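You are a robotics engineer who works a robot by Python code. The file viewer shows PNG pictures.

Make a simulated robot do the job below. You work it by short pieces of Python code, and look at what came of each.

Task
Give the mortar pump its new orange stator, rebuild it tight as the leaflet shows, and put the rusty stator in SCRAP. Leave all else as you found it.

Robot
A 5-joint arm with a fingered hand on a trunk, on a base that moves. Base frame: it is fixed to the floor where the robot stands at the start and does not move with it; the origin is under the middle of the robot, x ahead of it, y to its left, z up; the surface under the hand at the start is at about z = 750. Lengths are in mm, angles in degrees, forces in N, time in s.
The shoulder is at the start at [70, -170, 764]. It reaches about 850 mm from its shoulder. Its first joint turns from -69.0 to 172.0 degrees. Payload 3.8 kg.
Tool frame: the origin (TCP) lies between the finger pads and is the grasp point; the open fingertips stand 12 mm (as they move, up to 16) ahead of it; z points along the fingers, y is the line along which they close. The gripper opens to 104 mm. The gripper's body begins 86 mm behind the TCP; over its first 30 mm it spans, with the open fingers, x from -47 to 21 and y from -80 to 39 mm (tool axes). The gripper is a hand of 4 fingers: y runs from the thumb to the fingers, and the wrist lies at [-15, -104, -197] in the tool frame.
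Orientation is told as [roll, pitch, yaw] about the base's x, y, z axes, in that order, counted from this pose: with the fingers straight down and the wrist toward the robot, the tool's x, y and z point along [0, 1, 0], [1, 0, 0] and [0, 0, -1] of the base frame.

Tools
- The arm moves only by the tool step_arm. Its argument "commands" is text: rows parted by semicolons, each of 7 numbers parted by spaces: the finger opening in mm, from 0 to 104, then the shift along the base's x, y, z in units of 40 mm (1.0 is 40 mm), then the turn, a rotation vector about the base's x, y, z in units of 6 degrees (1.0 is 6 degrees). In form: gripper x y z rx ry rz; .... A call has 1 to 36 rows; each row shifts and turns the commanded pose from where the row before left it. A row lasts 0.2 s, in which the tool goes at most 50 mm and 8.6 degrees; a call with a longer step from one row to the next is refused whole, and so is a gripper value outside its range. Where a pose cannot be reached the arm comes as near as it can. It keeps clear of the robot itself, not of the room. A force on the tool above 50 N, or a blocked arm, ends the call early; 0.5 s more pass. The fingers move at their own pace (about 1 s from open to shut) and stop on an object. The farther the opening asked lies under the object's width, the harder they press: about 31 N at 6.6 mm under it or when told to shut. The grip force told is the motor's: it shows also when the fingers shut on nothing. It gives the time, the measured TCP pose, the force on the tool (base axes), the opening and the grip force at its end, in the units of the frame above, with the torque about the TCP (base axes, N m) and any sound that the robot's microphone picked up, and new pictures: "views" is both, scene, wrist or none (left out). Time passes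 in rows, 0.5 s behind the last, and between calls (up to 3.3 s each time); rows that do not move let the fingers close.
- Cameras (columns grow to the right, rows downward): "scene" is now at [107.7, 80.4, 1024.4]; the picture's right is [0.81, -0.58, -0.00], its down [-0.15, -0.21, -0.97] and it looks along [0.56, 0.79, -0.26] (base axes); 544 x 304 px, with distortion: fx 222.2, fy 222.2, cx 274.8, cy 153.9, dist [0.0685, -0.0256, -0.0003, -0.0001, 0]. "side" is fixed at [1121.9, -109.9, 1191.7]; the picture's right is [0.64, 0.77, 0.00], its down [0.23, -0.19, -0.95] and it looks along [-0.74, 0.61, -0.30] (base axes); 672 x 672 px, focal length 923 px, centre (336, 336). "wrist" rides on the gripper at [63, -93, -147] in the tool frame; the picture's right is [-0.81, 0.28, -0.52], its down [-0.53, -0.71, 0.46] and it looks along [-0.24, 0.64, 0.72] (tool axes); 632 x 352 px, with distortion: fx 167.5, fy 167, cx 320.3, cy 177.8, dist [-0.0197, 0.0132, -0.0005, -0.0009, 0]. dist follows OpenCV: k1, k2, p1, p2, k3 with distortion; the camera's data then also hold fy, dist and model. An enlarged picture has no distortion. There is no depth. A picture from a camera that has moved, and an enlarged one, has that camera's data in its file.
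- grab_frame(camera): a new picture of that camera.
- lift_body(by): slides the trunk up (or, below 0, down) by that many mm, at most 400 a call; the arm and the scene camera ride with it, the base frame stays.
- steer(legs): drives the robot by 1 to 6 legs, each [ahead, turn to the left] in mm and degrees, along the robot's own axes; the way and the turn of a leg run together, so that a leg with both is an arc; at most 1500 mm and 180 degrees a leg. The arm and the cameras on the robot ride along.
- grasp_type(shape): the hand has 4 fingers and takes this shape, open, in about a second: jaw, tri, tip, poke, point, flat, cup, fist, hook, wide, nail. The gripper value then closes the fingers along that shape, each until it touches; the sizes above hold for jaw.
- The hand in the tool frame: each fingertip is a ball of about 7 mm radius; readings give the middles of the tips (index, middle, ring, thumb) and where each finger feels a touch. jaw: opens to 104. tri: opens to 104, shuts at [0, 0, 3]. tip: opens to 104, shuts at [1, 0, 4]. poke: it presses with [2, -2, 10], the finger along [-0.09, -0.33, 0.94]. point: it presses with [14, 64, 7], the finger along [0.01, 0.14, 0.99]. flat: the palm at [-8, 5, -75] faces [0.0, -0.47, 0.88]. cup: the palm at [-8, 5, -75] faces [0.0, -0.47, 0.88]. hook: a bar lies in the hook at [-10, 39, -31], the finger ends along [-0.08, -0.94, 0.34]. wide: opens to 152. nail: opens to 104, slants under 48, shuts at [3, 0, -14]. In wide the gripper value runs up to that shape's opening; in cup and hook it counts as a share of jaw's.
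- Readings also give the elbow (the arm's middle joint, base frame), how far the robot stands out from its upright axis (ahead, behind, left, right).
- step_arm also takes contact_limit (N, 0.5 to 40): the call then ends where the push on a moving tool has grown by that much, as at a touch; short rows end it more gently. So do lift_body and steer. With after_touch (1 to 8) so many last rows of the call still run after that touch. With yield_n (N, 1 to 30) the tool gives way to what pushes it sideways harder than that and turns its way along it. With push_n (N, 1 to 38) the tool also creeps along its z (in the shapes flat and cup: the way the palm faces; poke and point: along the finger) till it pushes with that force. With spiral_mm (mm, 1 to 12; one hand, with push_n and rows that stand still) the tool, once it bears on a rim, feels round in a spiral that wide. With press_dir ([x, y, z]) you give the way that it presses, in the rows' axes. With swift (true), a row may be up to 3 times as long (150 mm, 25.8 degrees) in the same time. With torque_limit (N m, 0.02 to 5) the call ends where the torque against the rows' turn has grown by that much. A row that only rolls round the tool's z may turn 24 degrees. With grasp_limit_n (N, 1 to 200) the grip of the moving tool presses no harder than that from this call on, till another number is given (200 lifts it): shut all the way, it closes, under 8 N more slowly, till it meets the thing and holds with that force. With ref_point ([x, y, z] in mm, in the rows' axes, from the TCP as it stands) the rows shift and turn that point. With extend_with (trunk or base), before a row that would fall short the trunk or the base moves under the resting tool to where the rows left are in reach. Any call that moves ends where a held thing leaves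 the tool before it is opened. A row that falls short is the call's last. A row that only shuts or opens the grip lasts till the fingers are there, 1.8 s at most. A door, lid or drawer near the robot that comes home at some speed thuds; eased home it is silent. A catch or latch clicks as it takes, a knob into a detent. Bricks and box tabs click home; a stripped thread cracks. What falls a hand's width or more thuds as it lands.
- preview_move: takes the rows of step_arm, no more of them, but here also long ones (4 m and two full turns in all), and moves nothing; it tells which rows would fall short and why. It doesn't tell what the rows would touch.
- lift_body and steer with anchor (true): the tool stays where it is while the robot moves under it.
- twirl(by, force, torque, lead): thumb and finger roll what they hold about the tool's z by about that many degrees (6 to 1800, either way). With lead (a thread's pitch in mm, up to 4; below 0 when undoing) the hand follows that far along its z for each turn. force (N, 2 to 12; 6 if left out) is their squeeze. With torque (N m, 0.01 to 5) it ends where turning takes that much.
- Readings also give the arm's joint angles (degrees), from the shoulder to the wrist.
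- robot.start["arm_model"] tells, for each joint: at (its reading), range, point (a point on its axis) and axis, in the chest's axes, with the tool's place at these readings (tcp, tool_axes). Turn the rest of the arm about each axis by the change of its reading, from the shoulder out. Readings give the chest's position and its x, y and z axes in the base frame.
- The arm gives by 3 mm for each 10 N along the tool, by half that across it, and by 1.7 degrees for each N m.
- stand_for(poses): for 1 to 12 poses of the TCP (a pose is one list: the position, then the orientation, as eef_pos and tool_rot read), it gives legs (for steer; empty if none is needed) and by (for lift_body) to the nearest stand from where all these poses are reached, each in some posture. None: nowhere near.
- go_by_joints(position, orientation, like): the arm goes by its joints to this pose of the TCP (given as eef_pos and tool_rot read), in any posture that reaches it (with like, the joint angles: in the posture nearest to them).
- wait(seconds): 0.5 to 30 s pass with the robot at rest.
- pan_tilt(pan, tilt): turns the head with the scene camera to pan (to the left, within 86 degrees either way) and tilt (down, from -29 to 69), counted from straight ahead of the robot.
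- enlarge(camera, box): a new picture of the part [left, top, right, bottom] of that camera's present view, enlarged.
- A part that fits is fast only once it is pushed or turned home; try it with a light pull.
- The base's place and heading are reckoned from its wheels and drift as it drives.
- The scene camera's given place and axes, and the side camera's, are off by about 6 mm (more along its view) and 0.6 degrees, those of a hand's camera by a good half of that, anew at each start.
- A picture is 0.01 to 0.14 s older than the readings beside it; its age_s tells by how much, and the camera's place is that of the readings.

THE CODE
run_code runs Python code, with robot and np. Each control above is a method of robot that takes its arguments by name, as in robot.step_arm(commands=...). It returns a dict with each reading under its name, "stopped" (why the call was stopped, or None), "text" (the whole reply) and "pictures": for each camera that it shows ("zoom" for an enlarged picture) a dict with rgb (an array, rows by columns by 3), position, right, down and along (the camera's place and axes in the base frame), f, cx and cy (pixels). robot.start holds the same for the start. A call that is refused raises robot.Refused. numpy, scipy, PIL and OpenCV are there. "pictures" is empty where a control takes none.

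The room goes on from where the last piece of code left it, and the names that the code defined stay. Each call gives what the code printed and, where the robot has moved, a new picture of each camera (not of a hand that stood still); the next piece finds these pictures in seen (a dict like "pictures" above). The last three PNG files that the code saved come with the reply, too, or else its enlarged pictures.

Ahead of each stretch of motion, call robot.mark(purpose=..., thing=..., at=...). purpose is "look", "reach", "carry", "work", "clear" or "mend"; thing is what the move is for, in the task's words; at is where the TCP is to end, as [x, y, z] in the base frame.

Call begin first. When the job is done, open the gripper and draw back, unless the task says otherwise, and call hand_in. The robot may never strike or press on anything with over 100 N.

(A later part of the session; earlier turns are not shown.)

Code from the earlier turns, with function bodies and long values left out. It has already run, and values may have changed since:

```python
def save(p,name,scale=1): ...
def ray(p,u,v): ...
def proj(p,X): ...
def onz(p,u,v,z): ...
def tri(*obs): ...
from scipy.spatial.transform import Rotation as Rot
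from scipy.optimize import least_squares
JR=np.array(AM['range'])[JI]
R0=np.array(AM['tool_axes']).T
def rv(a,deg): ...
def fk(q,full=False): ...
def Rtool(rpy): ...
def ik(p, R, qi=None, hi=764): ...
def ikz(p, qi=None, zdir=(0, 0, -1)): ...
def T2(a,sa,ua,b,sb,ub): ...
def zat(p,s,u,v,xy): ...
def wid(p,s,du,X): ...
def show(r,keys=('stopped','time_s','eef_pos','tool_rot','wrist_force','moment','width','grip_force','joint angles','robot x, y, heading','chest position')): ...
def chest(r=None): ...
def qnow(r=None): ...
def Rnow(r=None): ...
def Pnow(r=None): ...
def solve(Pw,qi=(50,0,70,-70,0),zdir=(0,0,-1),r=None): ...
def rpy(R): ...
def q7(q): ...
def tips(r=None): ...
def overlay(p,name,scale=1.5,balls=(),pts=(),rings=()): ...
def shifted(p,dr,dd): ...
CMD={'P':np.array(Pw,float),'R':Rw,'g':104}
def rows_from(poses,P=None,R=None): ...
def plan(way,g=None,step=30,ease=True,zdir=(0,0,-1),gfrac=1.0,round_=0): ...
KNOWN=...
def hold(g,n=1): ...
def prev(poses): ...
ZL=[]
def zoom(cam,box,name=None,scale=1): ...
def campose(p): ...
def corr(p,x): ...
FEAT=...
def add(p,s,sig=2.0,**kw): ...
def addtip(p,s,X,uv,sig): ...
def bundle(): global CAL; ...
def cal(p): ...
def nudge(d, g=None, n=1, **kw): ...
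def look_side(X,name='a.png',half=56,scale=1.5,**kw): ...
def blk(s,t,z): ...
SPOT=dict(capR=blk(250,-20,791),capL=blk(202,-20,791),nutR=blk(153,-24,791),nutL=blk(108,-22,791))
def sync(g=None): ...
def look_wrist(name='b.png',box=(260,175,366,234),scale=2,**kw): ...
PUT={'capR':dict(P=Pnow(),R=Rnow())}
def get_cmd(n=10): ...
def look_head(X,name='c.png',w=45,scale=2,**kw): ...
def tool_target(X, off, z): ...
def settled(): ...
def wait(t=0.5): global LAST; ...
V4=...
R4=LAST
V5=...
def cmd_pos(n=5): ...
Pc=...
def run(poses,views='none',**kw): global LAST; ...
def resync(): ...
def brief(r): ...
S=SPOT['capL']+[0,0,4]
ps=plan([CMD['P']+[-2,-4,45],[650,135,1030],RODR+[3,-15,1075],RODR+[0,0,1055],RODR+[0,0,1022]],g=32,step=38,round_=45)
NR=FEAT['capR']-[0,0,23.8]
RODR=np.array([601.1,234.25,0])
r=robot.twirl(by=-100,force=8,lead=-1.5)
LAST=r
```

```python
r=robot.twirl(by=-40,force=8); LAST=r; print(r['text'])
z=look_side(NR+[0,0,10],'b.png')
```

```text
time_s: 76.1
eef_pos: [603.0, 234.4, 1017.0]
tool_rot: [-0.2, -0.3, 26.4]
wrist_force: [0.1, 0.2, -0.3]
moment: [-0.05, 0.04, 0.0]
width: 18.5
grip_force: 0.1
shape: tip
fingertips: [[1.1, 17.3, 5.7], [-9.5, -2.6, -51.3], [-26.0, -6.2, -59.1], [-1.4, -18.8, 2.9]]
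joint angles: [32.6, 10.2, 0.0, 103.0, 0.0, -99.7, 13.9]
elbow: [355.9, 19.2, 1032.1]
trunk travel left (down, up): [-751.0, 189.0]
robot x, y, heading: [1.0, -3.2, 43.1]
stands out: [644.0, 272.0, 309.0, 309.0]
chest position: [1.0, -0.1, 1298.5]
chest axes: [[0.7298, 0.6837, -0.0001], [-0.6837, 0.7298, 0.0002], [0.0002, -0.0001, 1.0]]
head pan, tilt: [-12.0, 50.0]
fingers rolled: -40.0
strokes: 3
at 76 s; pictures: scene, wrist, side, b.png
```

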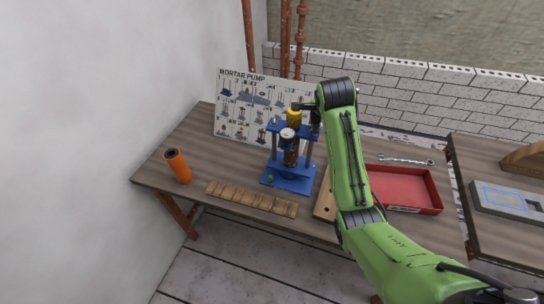

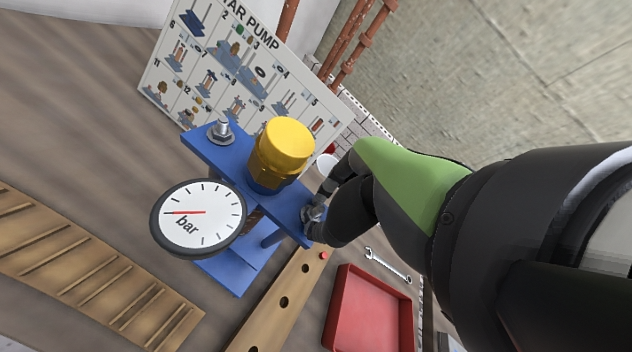

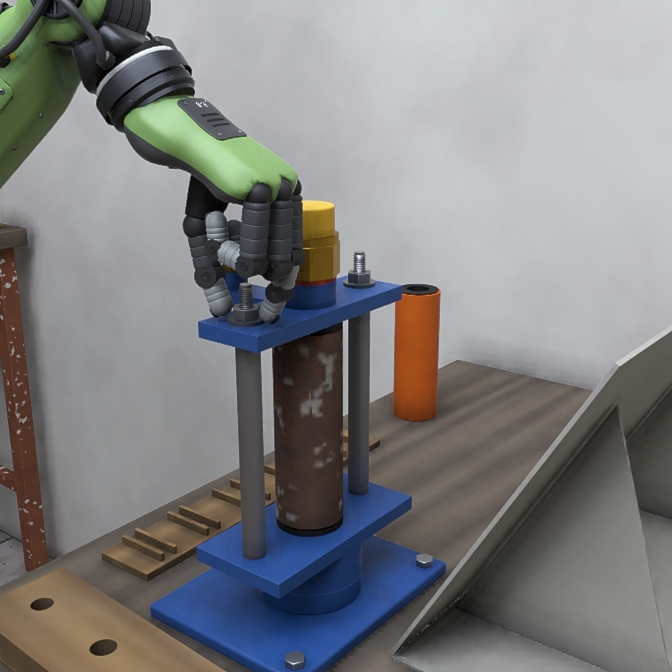

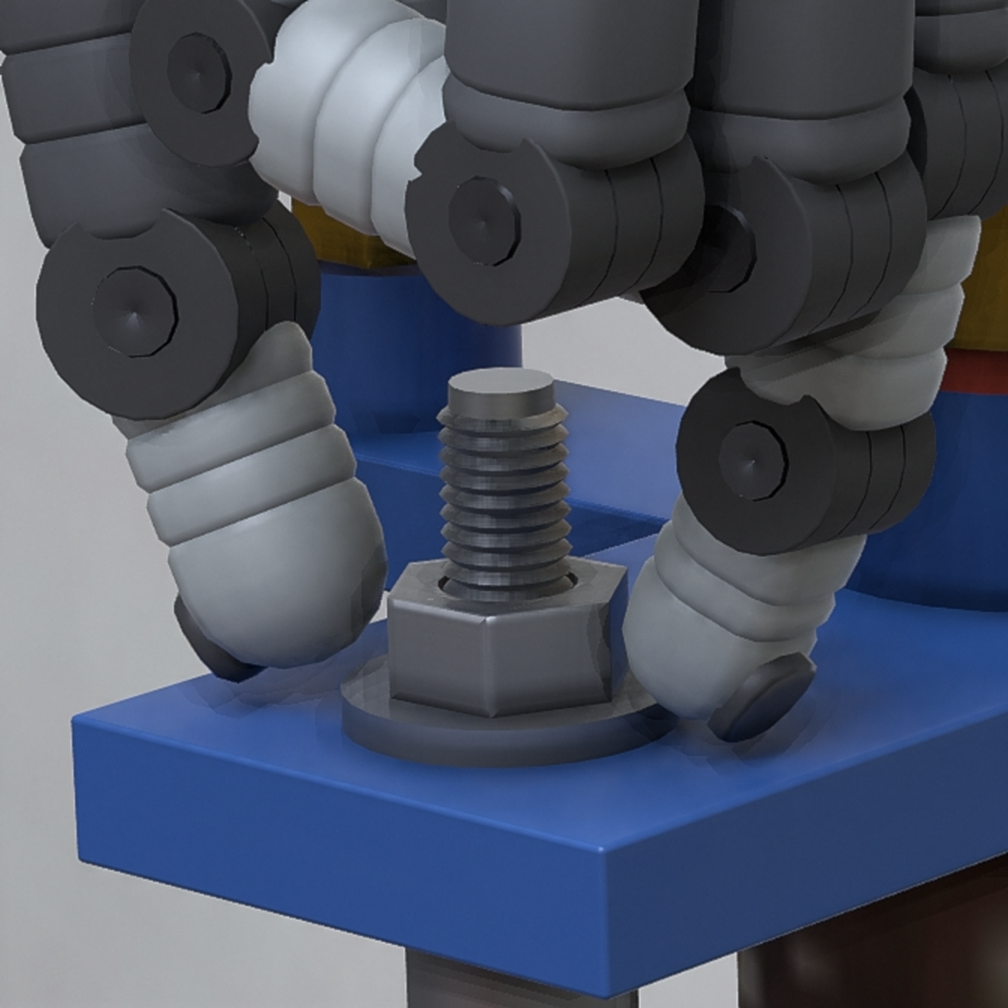

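```python
resync(); CMD['g']=22; print(CMD['P'])
Ms=[(Rnow(z['read']).T@campose(z)[1],Rnow(z['read']).T@(campose(z)[0]-Pnow(z['read']))) for z in ZL if z['cam']=='wrist']
MR=Rot.from_matrix([m[0] for m in Ms]).mean().as_matrix(); MP=np.median([m[1] for m in Ms],axis=0); print(MP,np.std([m[1] for m in Ms],axis=0))
WM={'P':MP+MR@CAL['wrist'][:3],'R':MR@Rot.from_rotvec(np.radians(CAL['wrist'][3:])).as_matrix()}
def wcam(z,P=None,R=None):
    P=np.zeros(3) if P is None else P; R=np.eye(3) if R is None else R
    q=dict(z); q['position']=P+R@WM['P']; q['right'],q['down'],q['along']=(R@WM['R']).T; return q
def px(u,v,s): return (u+0.5)/s-0.5,(v+0.5)/s-0.5
X=onz(wcam(V5['wrist']),*px(803,365,2),-4); print('held cap L in tool',X)
print('index V4',onz(wcam(V4['wrist']),*px(838,338,2),2.0),R4['fingertips'][0])
WM['P']=WM['P']+np.array([0.6,-0.2,-4])-X; print(WM['P'])
zw=look_wrist('b.png',box=(250,180,356,239))
def lean_pose(C,psi,ct=(0.6,-0.3,2.5),q=None,t0=0):
    # closing axis level at heading psi, tool point ct at C; lean about the closing axis is solved for
    c,Ac=chest(); ct=np.array(ct,float)
    def pose(t):
        R=rv([0,0,1],psi)@R0@rv([0,1,0],t); return np.array(C,float)-R@ct,R
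    def f(x):
        P,Q=fk(x[:5]); Pw,Rw=pose(x[5]); return np.r_[c+Ac@P-Pw,300*Rot.from_matrix(Ac@Q@Rw.T).as_rotvec()]
    q=qnow() if q is None else q
    s=least_squares(f,np.r_[np.clip(q,JR[:,0]+1e-3,JR[:,1]-1e-3),t0],bounds=(np.r_[JR[:,0],-89],np.r_[JR[:,1],89]))
    return (*pose(s.x[5]),s.x[5],s.x[:5],np.linalg.norm(s.fun))
for psi in (-30,-14,0,12,26,38,46,60):
    P_,R_,t,q,e=lean_pose([601,234.5,1014.8],psi); print(psi,P_,round(t,1),q,round(e,2),'z axis',R_[:,2].round(2))
```

```text
[ 601.8  234.4 1017.5]
[  63.3  -93.8 -146.6] [0.5 0.7 0.9]
held cap L in tool [ 1.6 -0.2 -4. ]
index V4 [ 0.5 19.9  2. ] [-0.1, 20.8, 3.8]
[  60.9  -88.9 -150.9]
-30 [ 600.1  232.4 1015.9] 50.1 [ 12.7  19.2 117.5 -77.4  91.3] 54.61 z axis [ 0.4  0.7 -0.6]
-14 [ 600.8  232.3 1016.2] 43.8 [ 14.6  15.2 116.2 -77.8  76. ] 0.0 z axis [ 0.2  0.7 -0.7]
0 [ 601.3  233.1 1016.9] 20.2 [ 26.7  12.5 109.1 -96.1  48.4] 0.0 z axis [ 0.   0.3 -0.9]
12 [ 601.5  233.6 1017.2] 9.7 [ 30.5  11.4 105.3 -99.4  31.8] 0.0 z axis [-0.   0.2 -1. ]
26 [ 601.5  234.1 1017.3] 0.0 [  32.5   10.2  103.2 -100.    14.4] 0.0 z axis [-0.  0. -1.]
38 [ 601.4  234.5 1017.4] -7.7 [ 32.8   9.2 103.  -99.1   0.1] 0.0 z axis [ 0.1 -0.1 -1. ]
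46 [ 601.2  234.7 1017.4] -13.0 [ 32.2   8.6 103.7 -97.9  -9.3] 0.0 z axis [ 0.2 -0.2 -1. ]
60 [ 600.8  235.  1017.3] -23.3 [ 29.6   7.6 106.6 -94.  -26. ] 0.0 z axis [ 0.3 -0.2 -0.9]
at 76 s; pictures: scene, wrist, side, b.png
```

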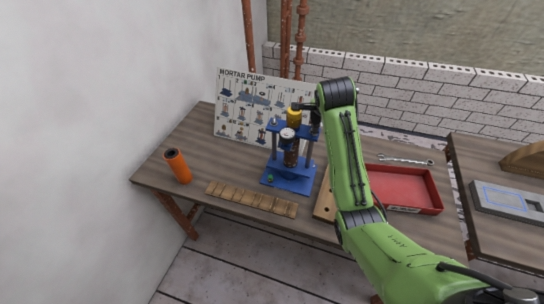

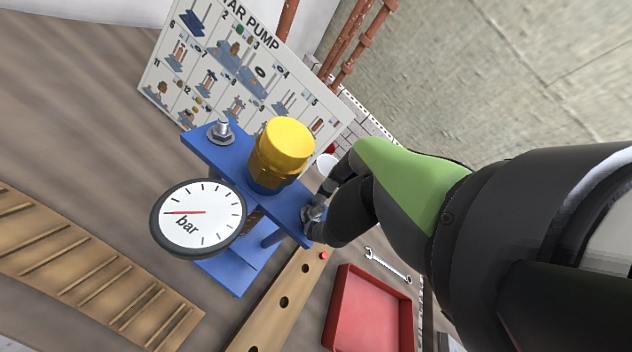

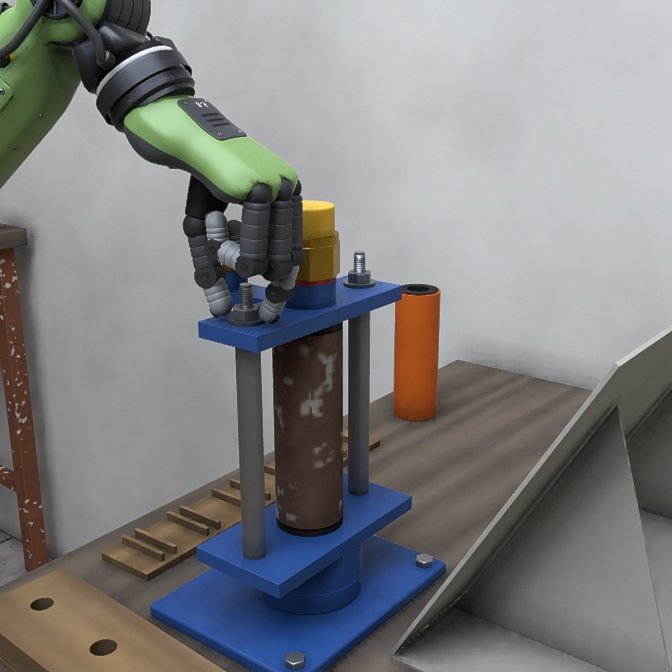

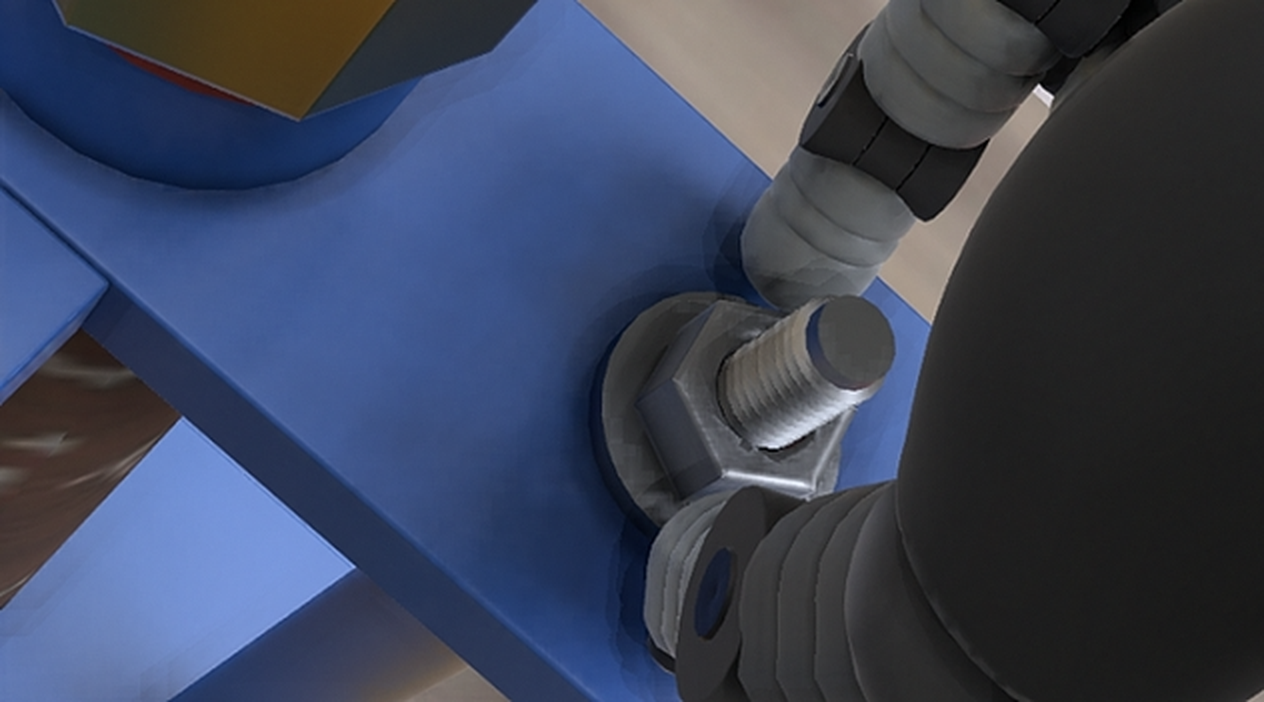

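```python
Xt=onz(wcam(zw),*px(856,342,2),-16.1); print('rod in tool',Xt)
CR=CMD['P']+CMD['R']@np.array([Xt[0],Xt[1],2.5]); print(CR)
def lean_rows(C,psis,g,ct=(0.6,-0.3,2.5)):
    out=[];q=qnow();t=0
    for i,psi in enumerate(psis):
        Ci=C[i] if np.ndim(C)==2 else C
        P_,R_,t,q,e=lean_pose(Ci,psi,ct,q,t)
        if e>0.5: raise Exception(('unreachable',psi,e))
        out.append((P_,R_,g[i] if np.ndim(g) else g))
    return out
CR[2]=1015.0
r=run(lean_rows(CR,[21,16,11,6,1],28))
r=run(hold(0),grasp_limit_n=12)
z=look_side(NR+[0,0,10],'a.png')
for psi in (5,10):
    r=run(lean_rows(CR,[psi],0))
z=look_side(NR+[0,0,10],'b.png')
```

```text
rod in tool [  1.6  -3.  -16.1]
[ 598.5  234.5 1015. ]
t 77.6 stop:  | P [599.1, 232.6, 1016.7] cmd [ 598.8  233.1 1017.2] rot [19.5, 0.1, 0.9] F [0.4, 0.0, -0.3] M [0.05, -0.02, -0.02] w 27.2 gf 0.1 tips [-0.9, 20.6, 3.7] [0.4, -22.1, 3.5] {}
t 79.1 stop:  | P [599.3, 233.4, 1017.3] cmd [ 598.8  233.1 1017.2] rot [19.3, 0.2, 0.9] F [1.6, -0.6, -0.4] M [-0.01, -0.04, -0.07] w 13.7 gf 12.0 tips [-0.2, 14.4, 4.1] [1.1, -12.6, 1.6] {'mean force': [1.03, -0.02, 0.17], 'touch': [[1.2, 10.0, 4.4], None, None, [-0.8, -8.0, 2.8]]}
t 79.9 stop:  | P [599.7, 233.0, 1017.7] cmd [ 598.9  233.3 1017.2] rot [15.7, -0.1, 4.8] F [0.9, 1.1, -0.6] M [-0.02, 0.0, -0.05] w 12.6 gf 11.8 tips [-0.2, 14.4, 4.1] [0.7, -13.6, 3.4] {'touch': [[0.9, 10.1, 4.3], None, None, [0.0, -7.4, 3.8]]}
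t 80.5 stop:  | P [599.6, 233.5, 1017.6] cmd [ 598.9  233.5 1017.3] rot [11.4, 0.1, 9.6] F [1.8, 0.0, 0.2] M [0.01, 0.01, -0.09] w 12.8 gf 12.2 tips [-0.2, 14.4, 4.1] [0.7, -13.6, 3.4] {'touch': [[1.2, 10.0, 4.4], None, None, [-0.8, -7.6, 3.2]]}
at 80 s; pictures: scene, wrist, side, a.png, b.png
```

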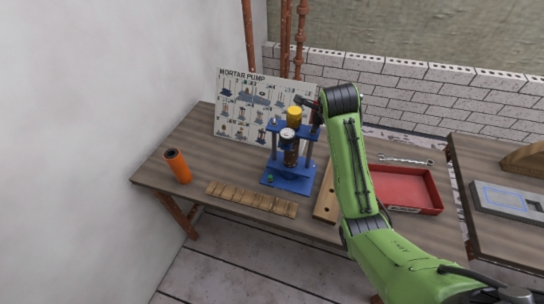

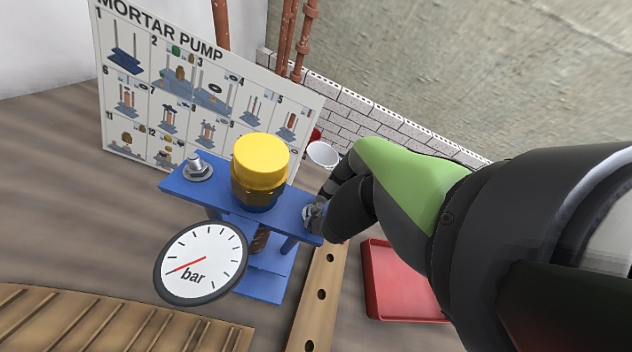

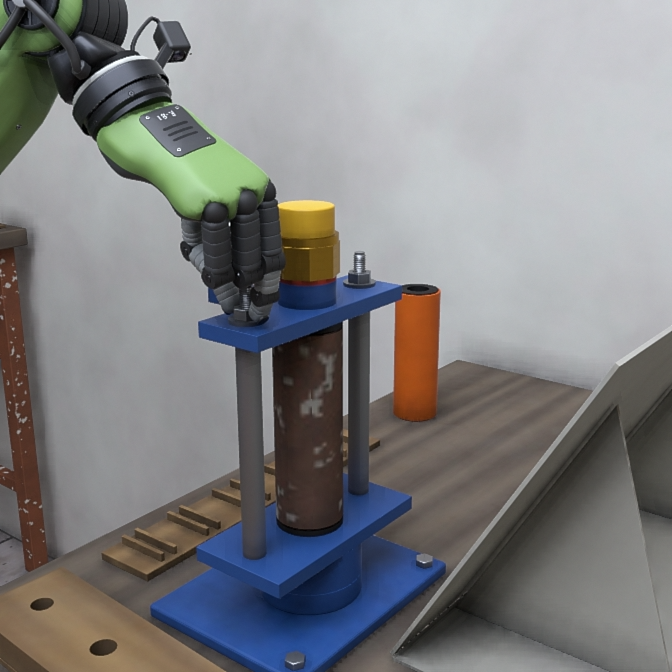

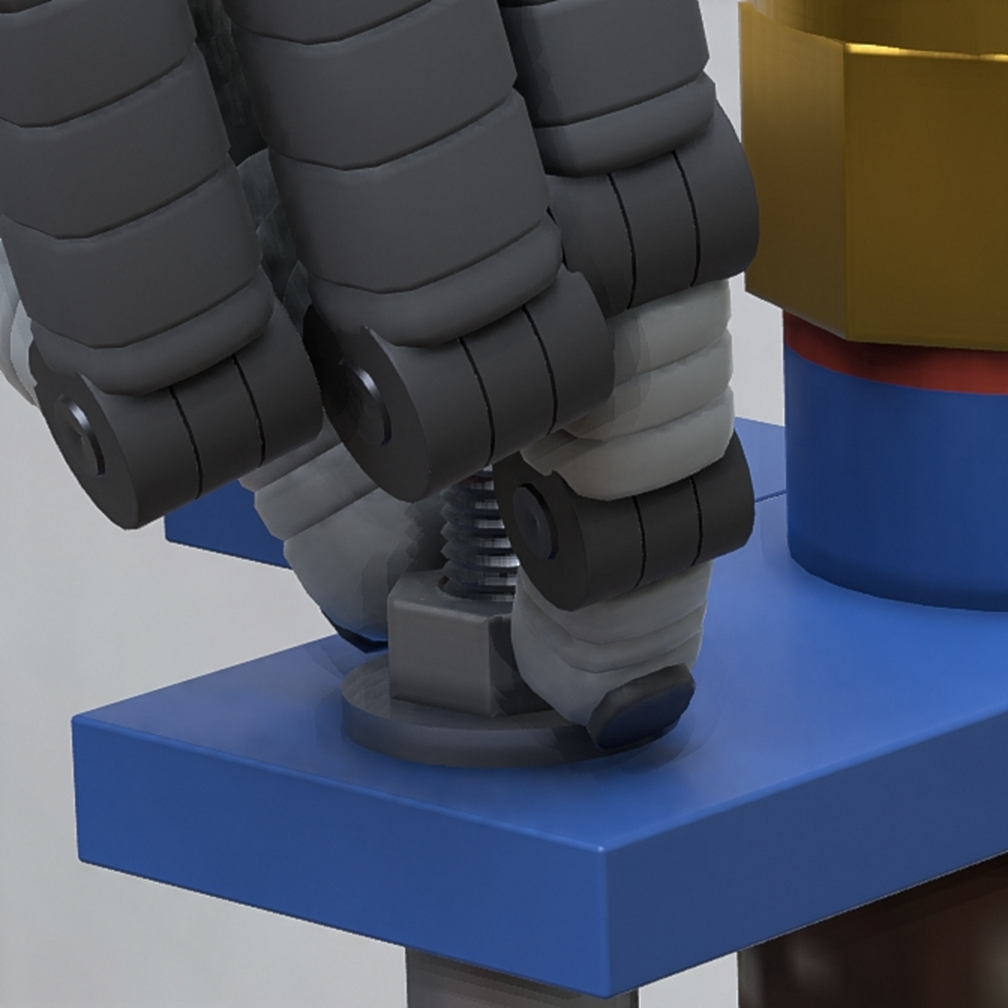

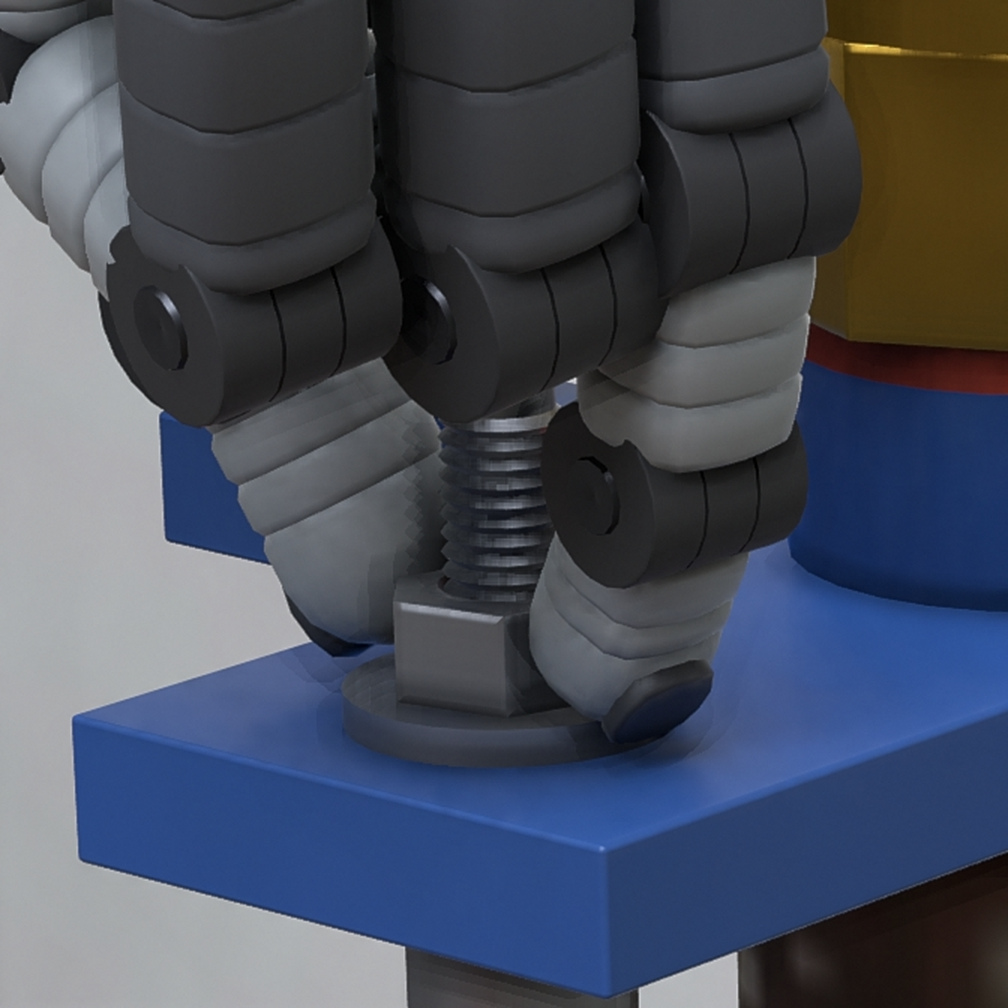

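```python
CR=np.array([599.8,234.6,1015.0])
for psis in ([14,18],[23,28],[33,38]):
    r=run(lean_rows(CR,psis,0))
z=look_side(NR+[0,0,10],'a.png')
print(r['text'])
```

```text
t 81.2 stop:  | P [601.3, 234.4, 1018.0] cmd [ 600.3  233.9 1017.4] rot [5.4, 0.1, 17.9] F [-0.8, 1.4, -1.0] M [-0.01, 0.02, -0.04] w 12.9 gf 12.0 tips [0.2, 13.1, 4.2] [0.6, -14.0, 3.2] {'touch': [[0.7, 8.7, 4.4], None, None, [-1.5, -8.5, 2.8]]}
t 82.0 stop:  | P [601.3, 234.8, 1018.3] cmd [ 600.3  234.3 1017.5] rot [-1.3, 0.1, 28.0] F [-0.2, 0.6, -1.6] M [0.03, -0.01, -0.06] w 12.8 gf 12.0 tips [0.2, 13.1, 4.2] [0.6, -14.0, 3.2] {'touch': [[0.5, 8.9, 3.7], None, None, [0.1, -8.8, 3.1]]}
t 82.7 stop:  | P [600.1, 233.6, 1017.4] cmd [ 600.2  234.6 1017.6] rot [-7.5, 0.2, 37.7] F [-1.5, 0.4, 0.1] M [0.02, 0.02, -0.03] w 12.9 gf 12.0 tips [0.2, 13.1, 4.2] [0.6, -14.0, 3.2] {'touch': [[1.0, 8.6, 4.3], None, None, [0.2, -9.0, 3.7]]}
time_s: 82.7
eef_pos: [600.1, 233.6, 1017.4]
tool_rot: [-7.5, 0.2, 37.7]
wrist_force: [-1.5, 0.4, 0.1]
moment: [0.02, 0.02, -0.03]
width: 12.9
grip_force: 12.0
shape: tip
fingertips: [[0.2, 13.1, 4.2], [-7.3, -2.1, -59.4], [-25.3, -3.9, -65.4], [0.6, -14.0, 3.2]]
touch: [[1.0, 8.6, 4.3], -, -, [0.2, -9.0, 3.7]]
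joint angles: [33.1, 9.3, 0.0, 102.7, 0.0, -99.5, 0.4]
elbow: [356.2, 27.9, 1034.8]
joints allow a turn about the tool's z of: [0.0, 0.0]
trunk travel left (down, up): [-751.0, 189.0]
robot x, y, heading: [1.0, -3.2, 43.1]
stands out: [643.0, 272.0, 309.0, 309.0]
chest position: [-0.8, -0.3, 1298.8]
chest axes: [[0.7297, 0.6837, 0.0], [-0.6837, 0.7297, 0.0], [0.0, 0.0, 1.0]]
head pan, tilt: [-12.0, 50.0]
at 83 s; pictures: scene, wrist, side, a.png
```

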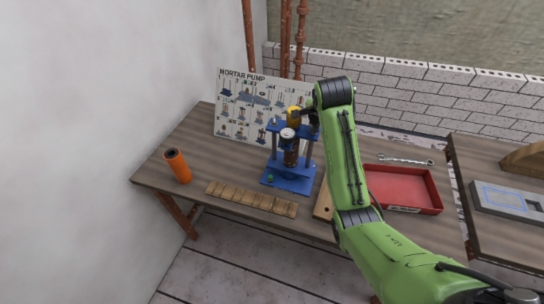

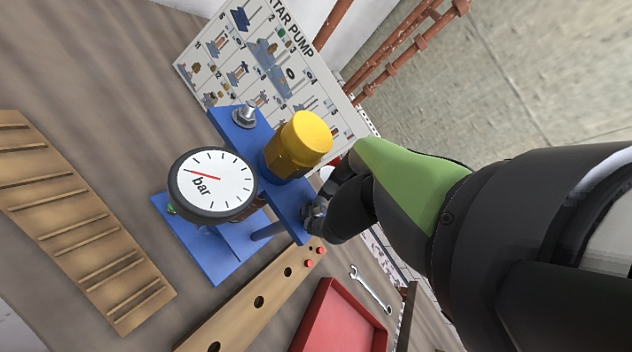

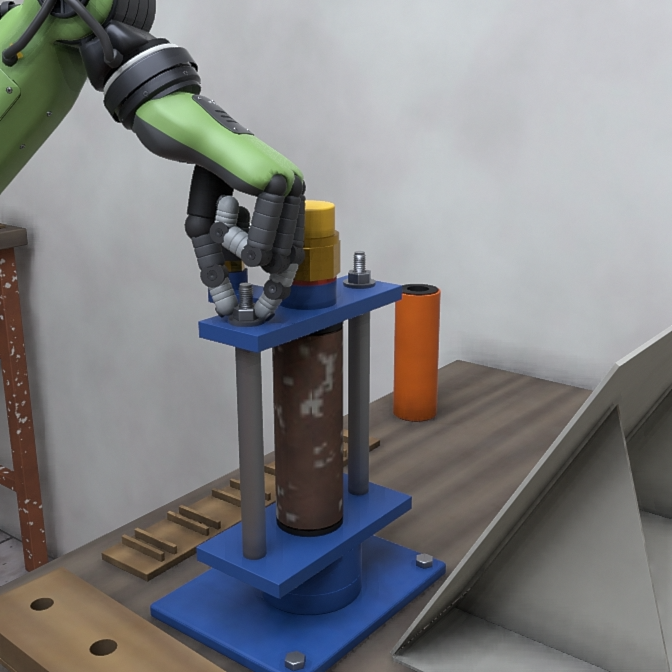

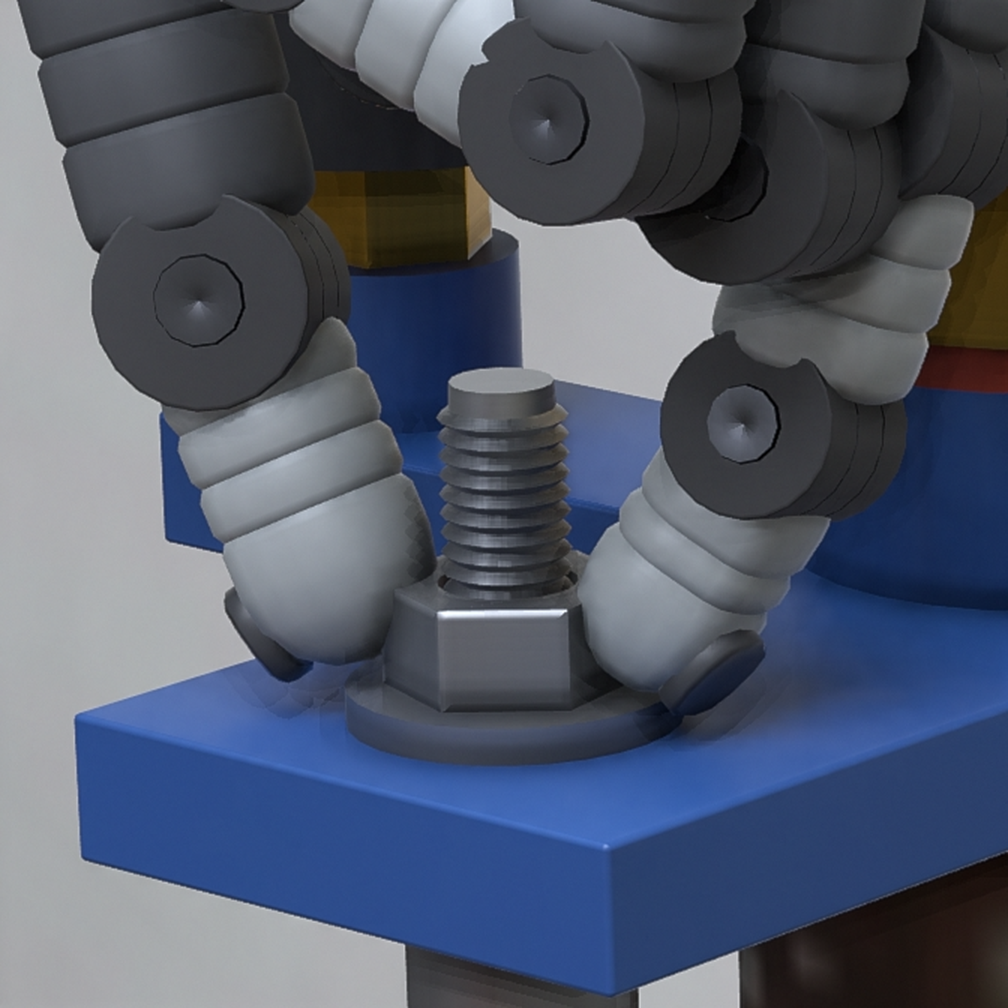

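```python
def rub_pose(C,finger,phi,rho,g,q=None):
    # nut centre C (z = TCP height); the fingertip's middle stands rho from it at angle phi (ccw from above, 0 = on the closing line)
    tip=np.array([0.3,g/2+6.7,0]) if finger=='i' else np.array([0.0,-(g/2+7.6),0])
    Pn=np.array(C,float).copy(); q=qnow() if q is None else q
    q,Rn,e=solve(Pn,q); X,Y=Rn[:,0],Rn[:,1]; s=1 if finger=='i' else -1
    W=np.array(C,float)+s*rho*(np.cos(np.radians(phi))*Y+np.sin(np.radians(phi))*X)
    for _ in range(3):
        Pn=W-Rn@tip; Pn[2]=C[2]; q,Rn,e=solve(Pn,q)
    return (Pn,Rn,g)
C=np.array([600.0,234.7,1018.0])
robot.mark(purpose='work',thing='nut on the right tie rod',at=[600,235,1040])
r=run(lean_rows(CR,[38,38,33],24)+[rub_pose(C,'i',0,19,24),rub_pose(C,'i',-25,19,24),rub_pose(C,'i',-45,18,24),rub_pose(C,'i',-45,14,24)],grasp_limit_n=200)
z=look_side(NR+[0,0,10],'a.png')
for ph in ([-30,-15],[0,15],[30,45]):
    r=run([rub_pose(C,'i',p,14,24) for p in ph])
    if ph[0]==0: z=look_side(NR+[0,0,10],'b.png')
z=look_side(NR+[0,0,10],'c.png')
```

```text
t 85.3 stop:  | P [596.6, 221.5, 1017.7] cmd [ 596.3  222.2 1018. ] rot [0.1, 0.2, 24.0] F [0.4, -0.9, -0.3] M [-0.01, -0.01, -0.04] w 24.4 gf 0.0 tips [-0.4, 19.5, 4.2] [0.3, -19.8, 2.6] {'touch': [[5.6, 17.1, 4.4], None, None, None]}
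t 86.2 stop:  | P [596.5, 230.2, 1017.7] cmd [ 597.   229.1 1018. ] rot [-0.1, 0.2, 25.7] F [1.2, 0.9, 0.3] M [-0.03, -0.02, -0.04] w 24.4 gf 0.1 tips [-0.4, 19.5, 4.2] [0.3, -19.8, 2.6] {'touch': [[0.4, 13.9, 3.5], None, None, None]}
t 87.1 stop:  | P [594.6, 235.3, 1018.8] cmd [ 594.   235.2 1018. ] rot [0.1, 0.3, 26.9] F [2.5, 0.8, 0.8] M [0.05, 0.03, -0.03] w 23.8 gf 0.0 tips [-0.4, 19.5, 4.2] [0.3, -19.8, 2.6] {'touch': [[0.9, 13.4, 4.2], None, None, None]}
t 88.0 stop:  | P [588.2, 241.7, 1017.9] cmd [ 588.2  238.8 1018. ] rot [0.0, 0.1, 28.6] F [2.2, 1.7, -0.2] M [0.05, -0.03, 0.01] w 24.1 gf 0.1 tips [-0.4, 19.5, 4.2] [0.3, -19.8, 2.6] {'touch': [[-5.3, 18.5, 9.1], None, None, None]}
at 88 s; pictures: scene, wrist, side, a.png, b.png, c.png
```

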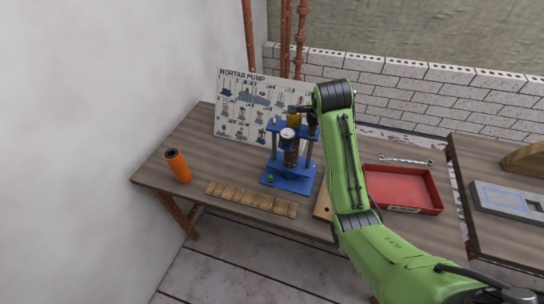

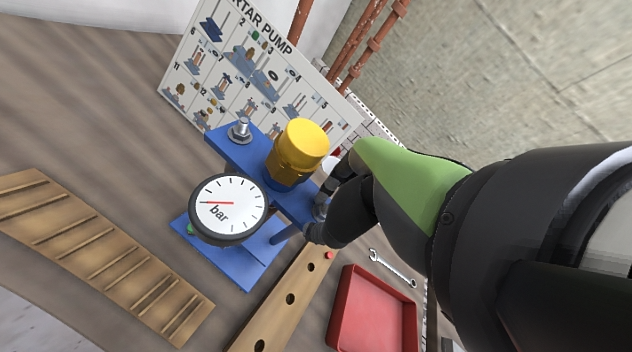

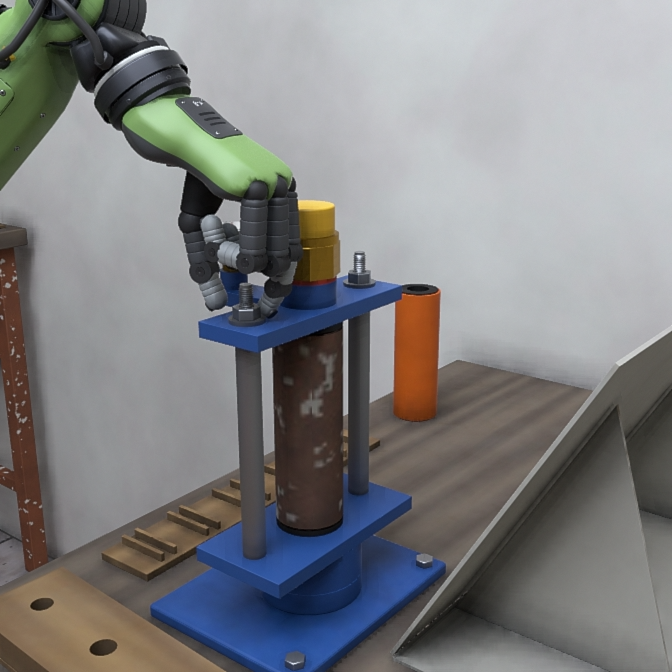

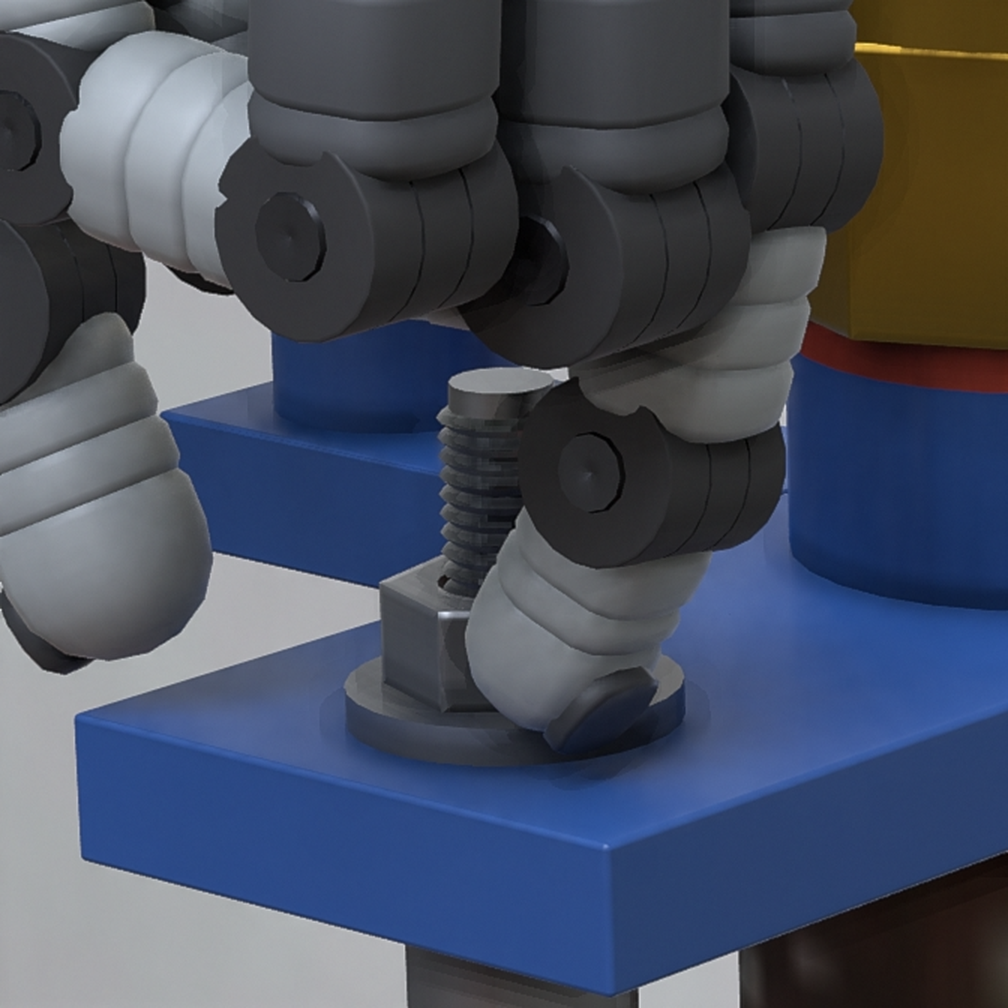

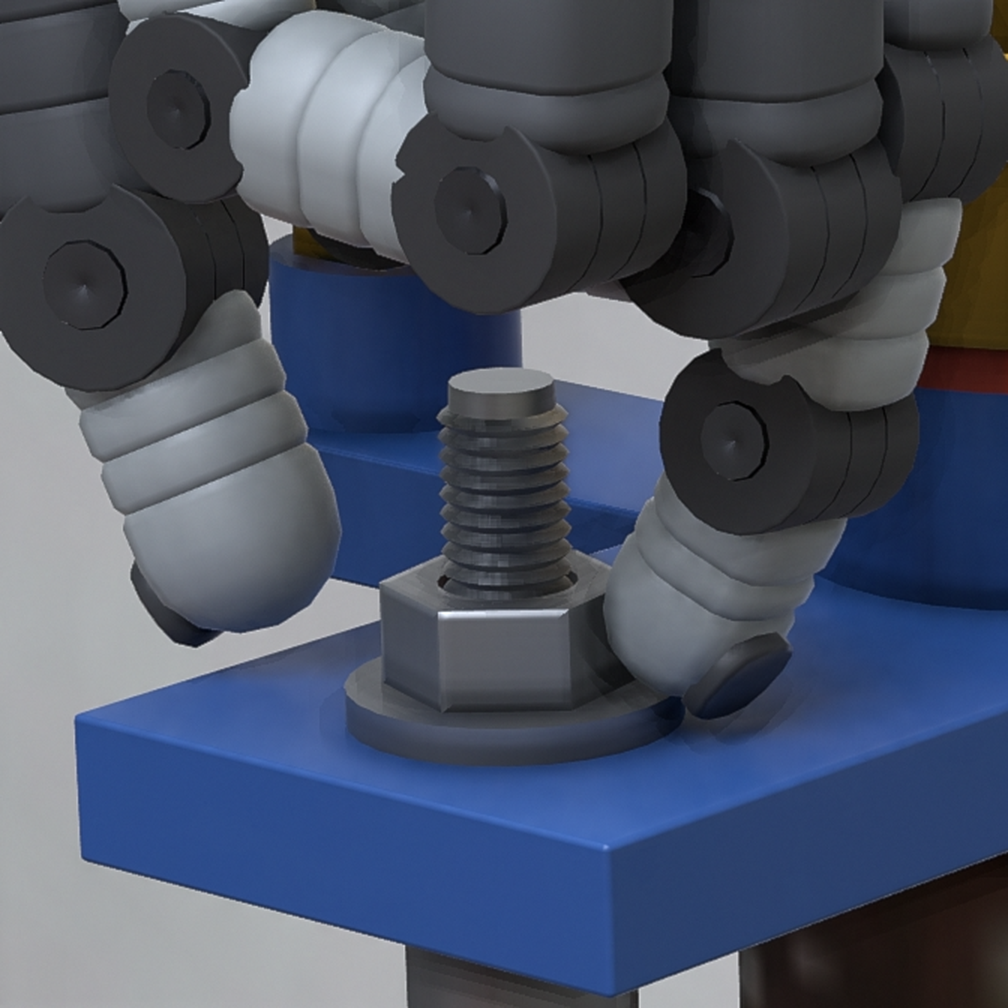

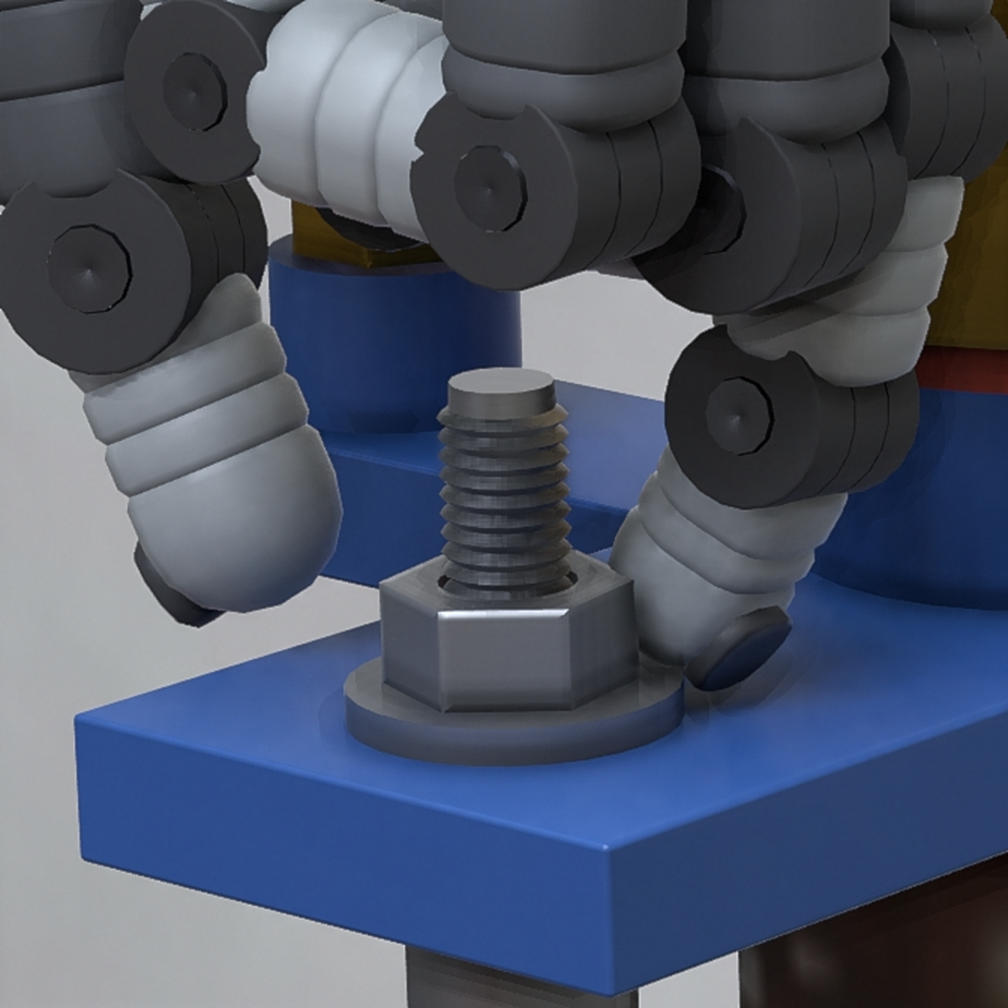

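```python
C=np.array([600.0,234.7,1017.6])
r=run([rub_pose(C,'i',45,19,24),rub_pose(C,'t',-45,18,24),rub_pose(C,'t',-45,12,24)])
z=look_side(NR+[0,0,10],'a.png')
for ph in ([-30,-15],[0,15],[30,45]):
    r=run([rub_pose(C,'t',p,12,24) for p in ph])
    if ph[0]==0: z=look_side(NR+[0,0,10],'b.png')
z=look_side(NR+[0,0,10],'c.png')
```

```text
t 89.1 stop:  | P [605.2, 248.2, 1018.8] cmd [ 605.9  247.7 1017.6] rot [0.0, 0.3, 27.9] F [-1.4, 0.8, 0.7] M [0.0, -0.01, -0.04] w 24.9 gf 0.0 tips [-0.1, 18.9, 3.9] [0.8, -22.1, 2.8] {'touch': [None, None, None, [-4.1, -17.1, 4.6]]}
t 90.0 stop:  | P [604.6, 241.5, 1018.7] cmd [ 605.8  241.2 1017.6] rot [0.1, 0.4, 26.6] F [-3.2, 0.1, 1.0] M [0.0, 0.04, -0.03] w 25.2 gf 0.0 tips [-0.1, 18.9, 3.9] [0.4, -20.7, 3.0] {'touch': [None, None, None, [-1.2, -14.8, 3.9]]}
t 90.9 stop:  | P [606.7, 234.3, 1016.1] cmd [ 608.7  235.2 1017.6] rot [0.1, 0.1, 25.2] F [-3.0, 0.1, 0.3] M [0.02, 0.03, -0.05] w 23.1 gf 0.0 tips [-0.1, 18.9, 3.9] [-1.5, -20.6, 3.7] {'touch': [None, None, None, [-1.0, -14.3, 4.3]]}
t 91.8 stop:  | P [613.2, 231.1, 1016.7] cmd [ 614.   231.3 1017.6] rot [-0.1, 0.3, 24.2] F [-2.3, -2.6, 0.1] M [-0.05, 0.01, 0.01] w 25.1 gf 0.1 tips [-0.1, 18.9, 3.9] [-2.8, -19.0, 1.4] {'touch': [None, None, None, [2.5, -16.3, 2.5]]}
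at 92 s; pictures: scene, wrist, side, a.png, b.png, c.png
```

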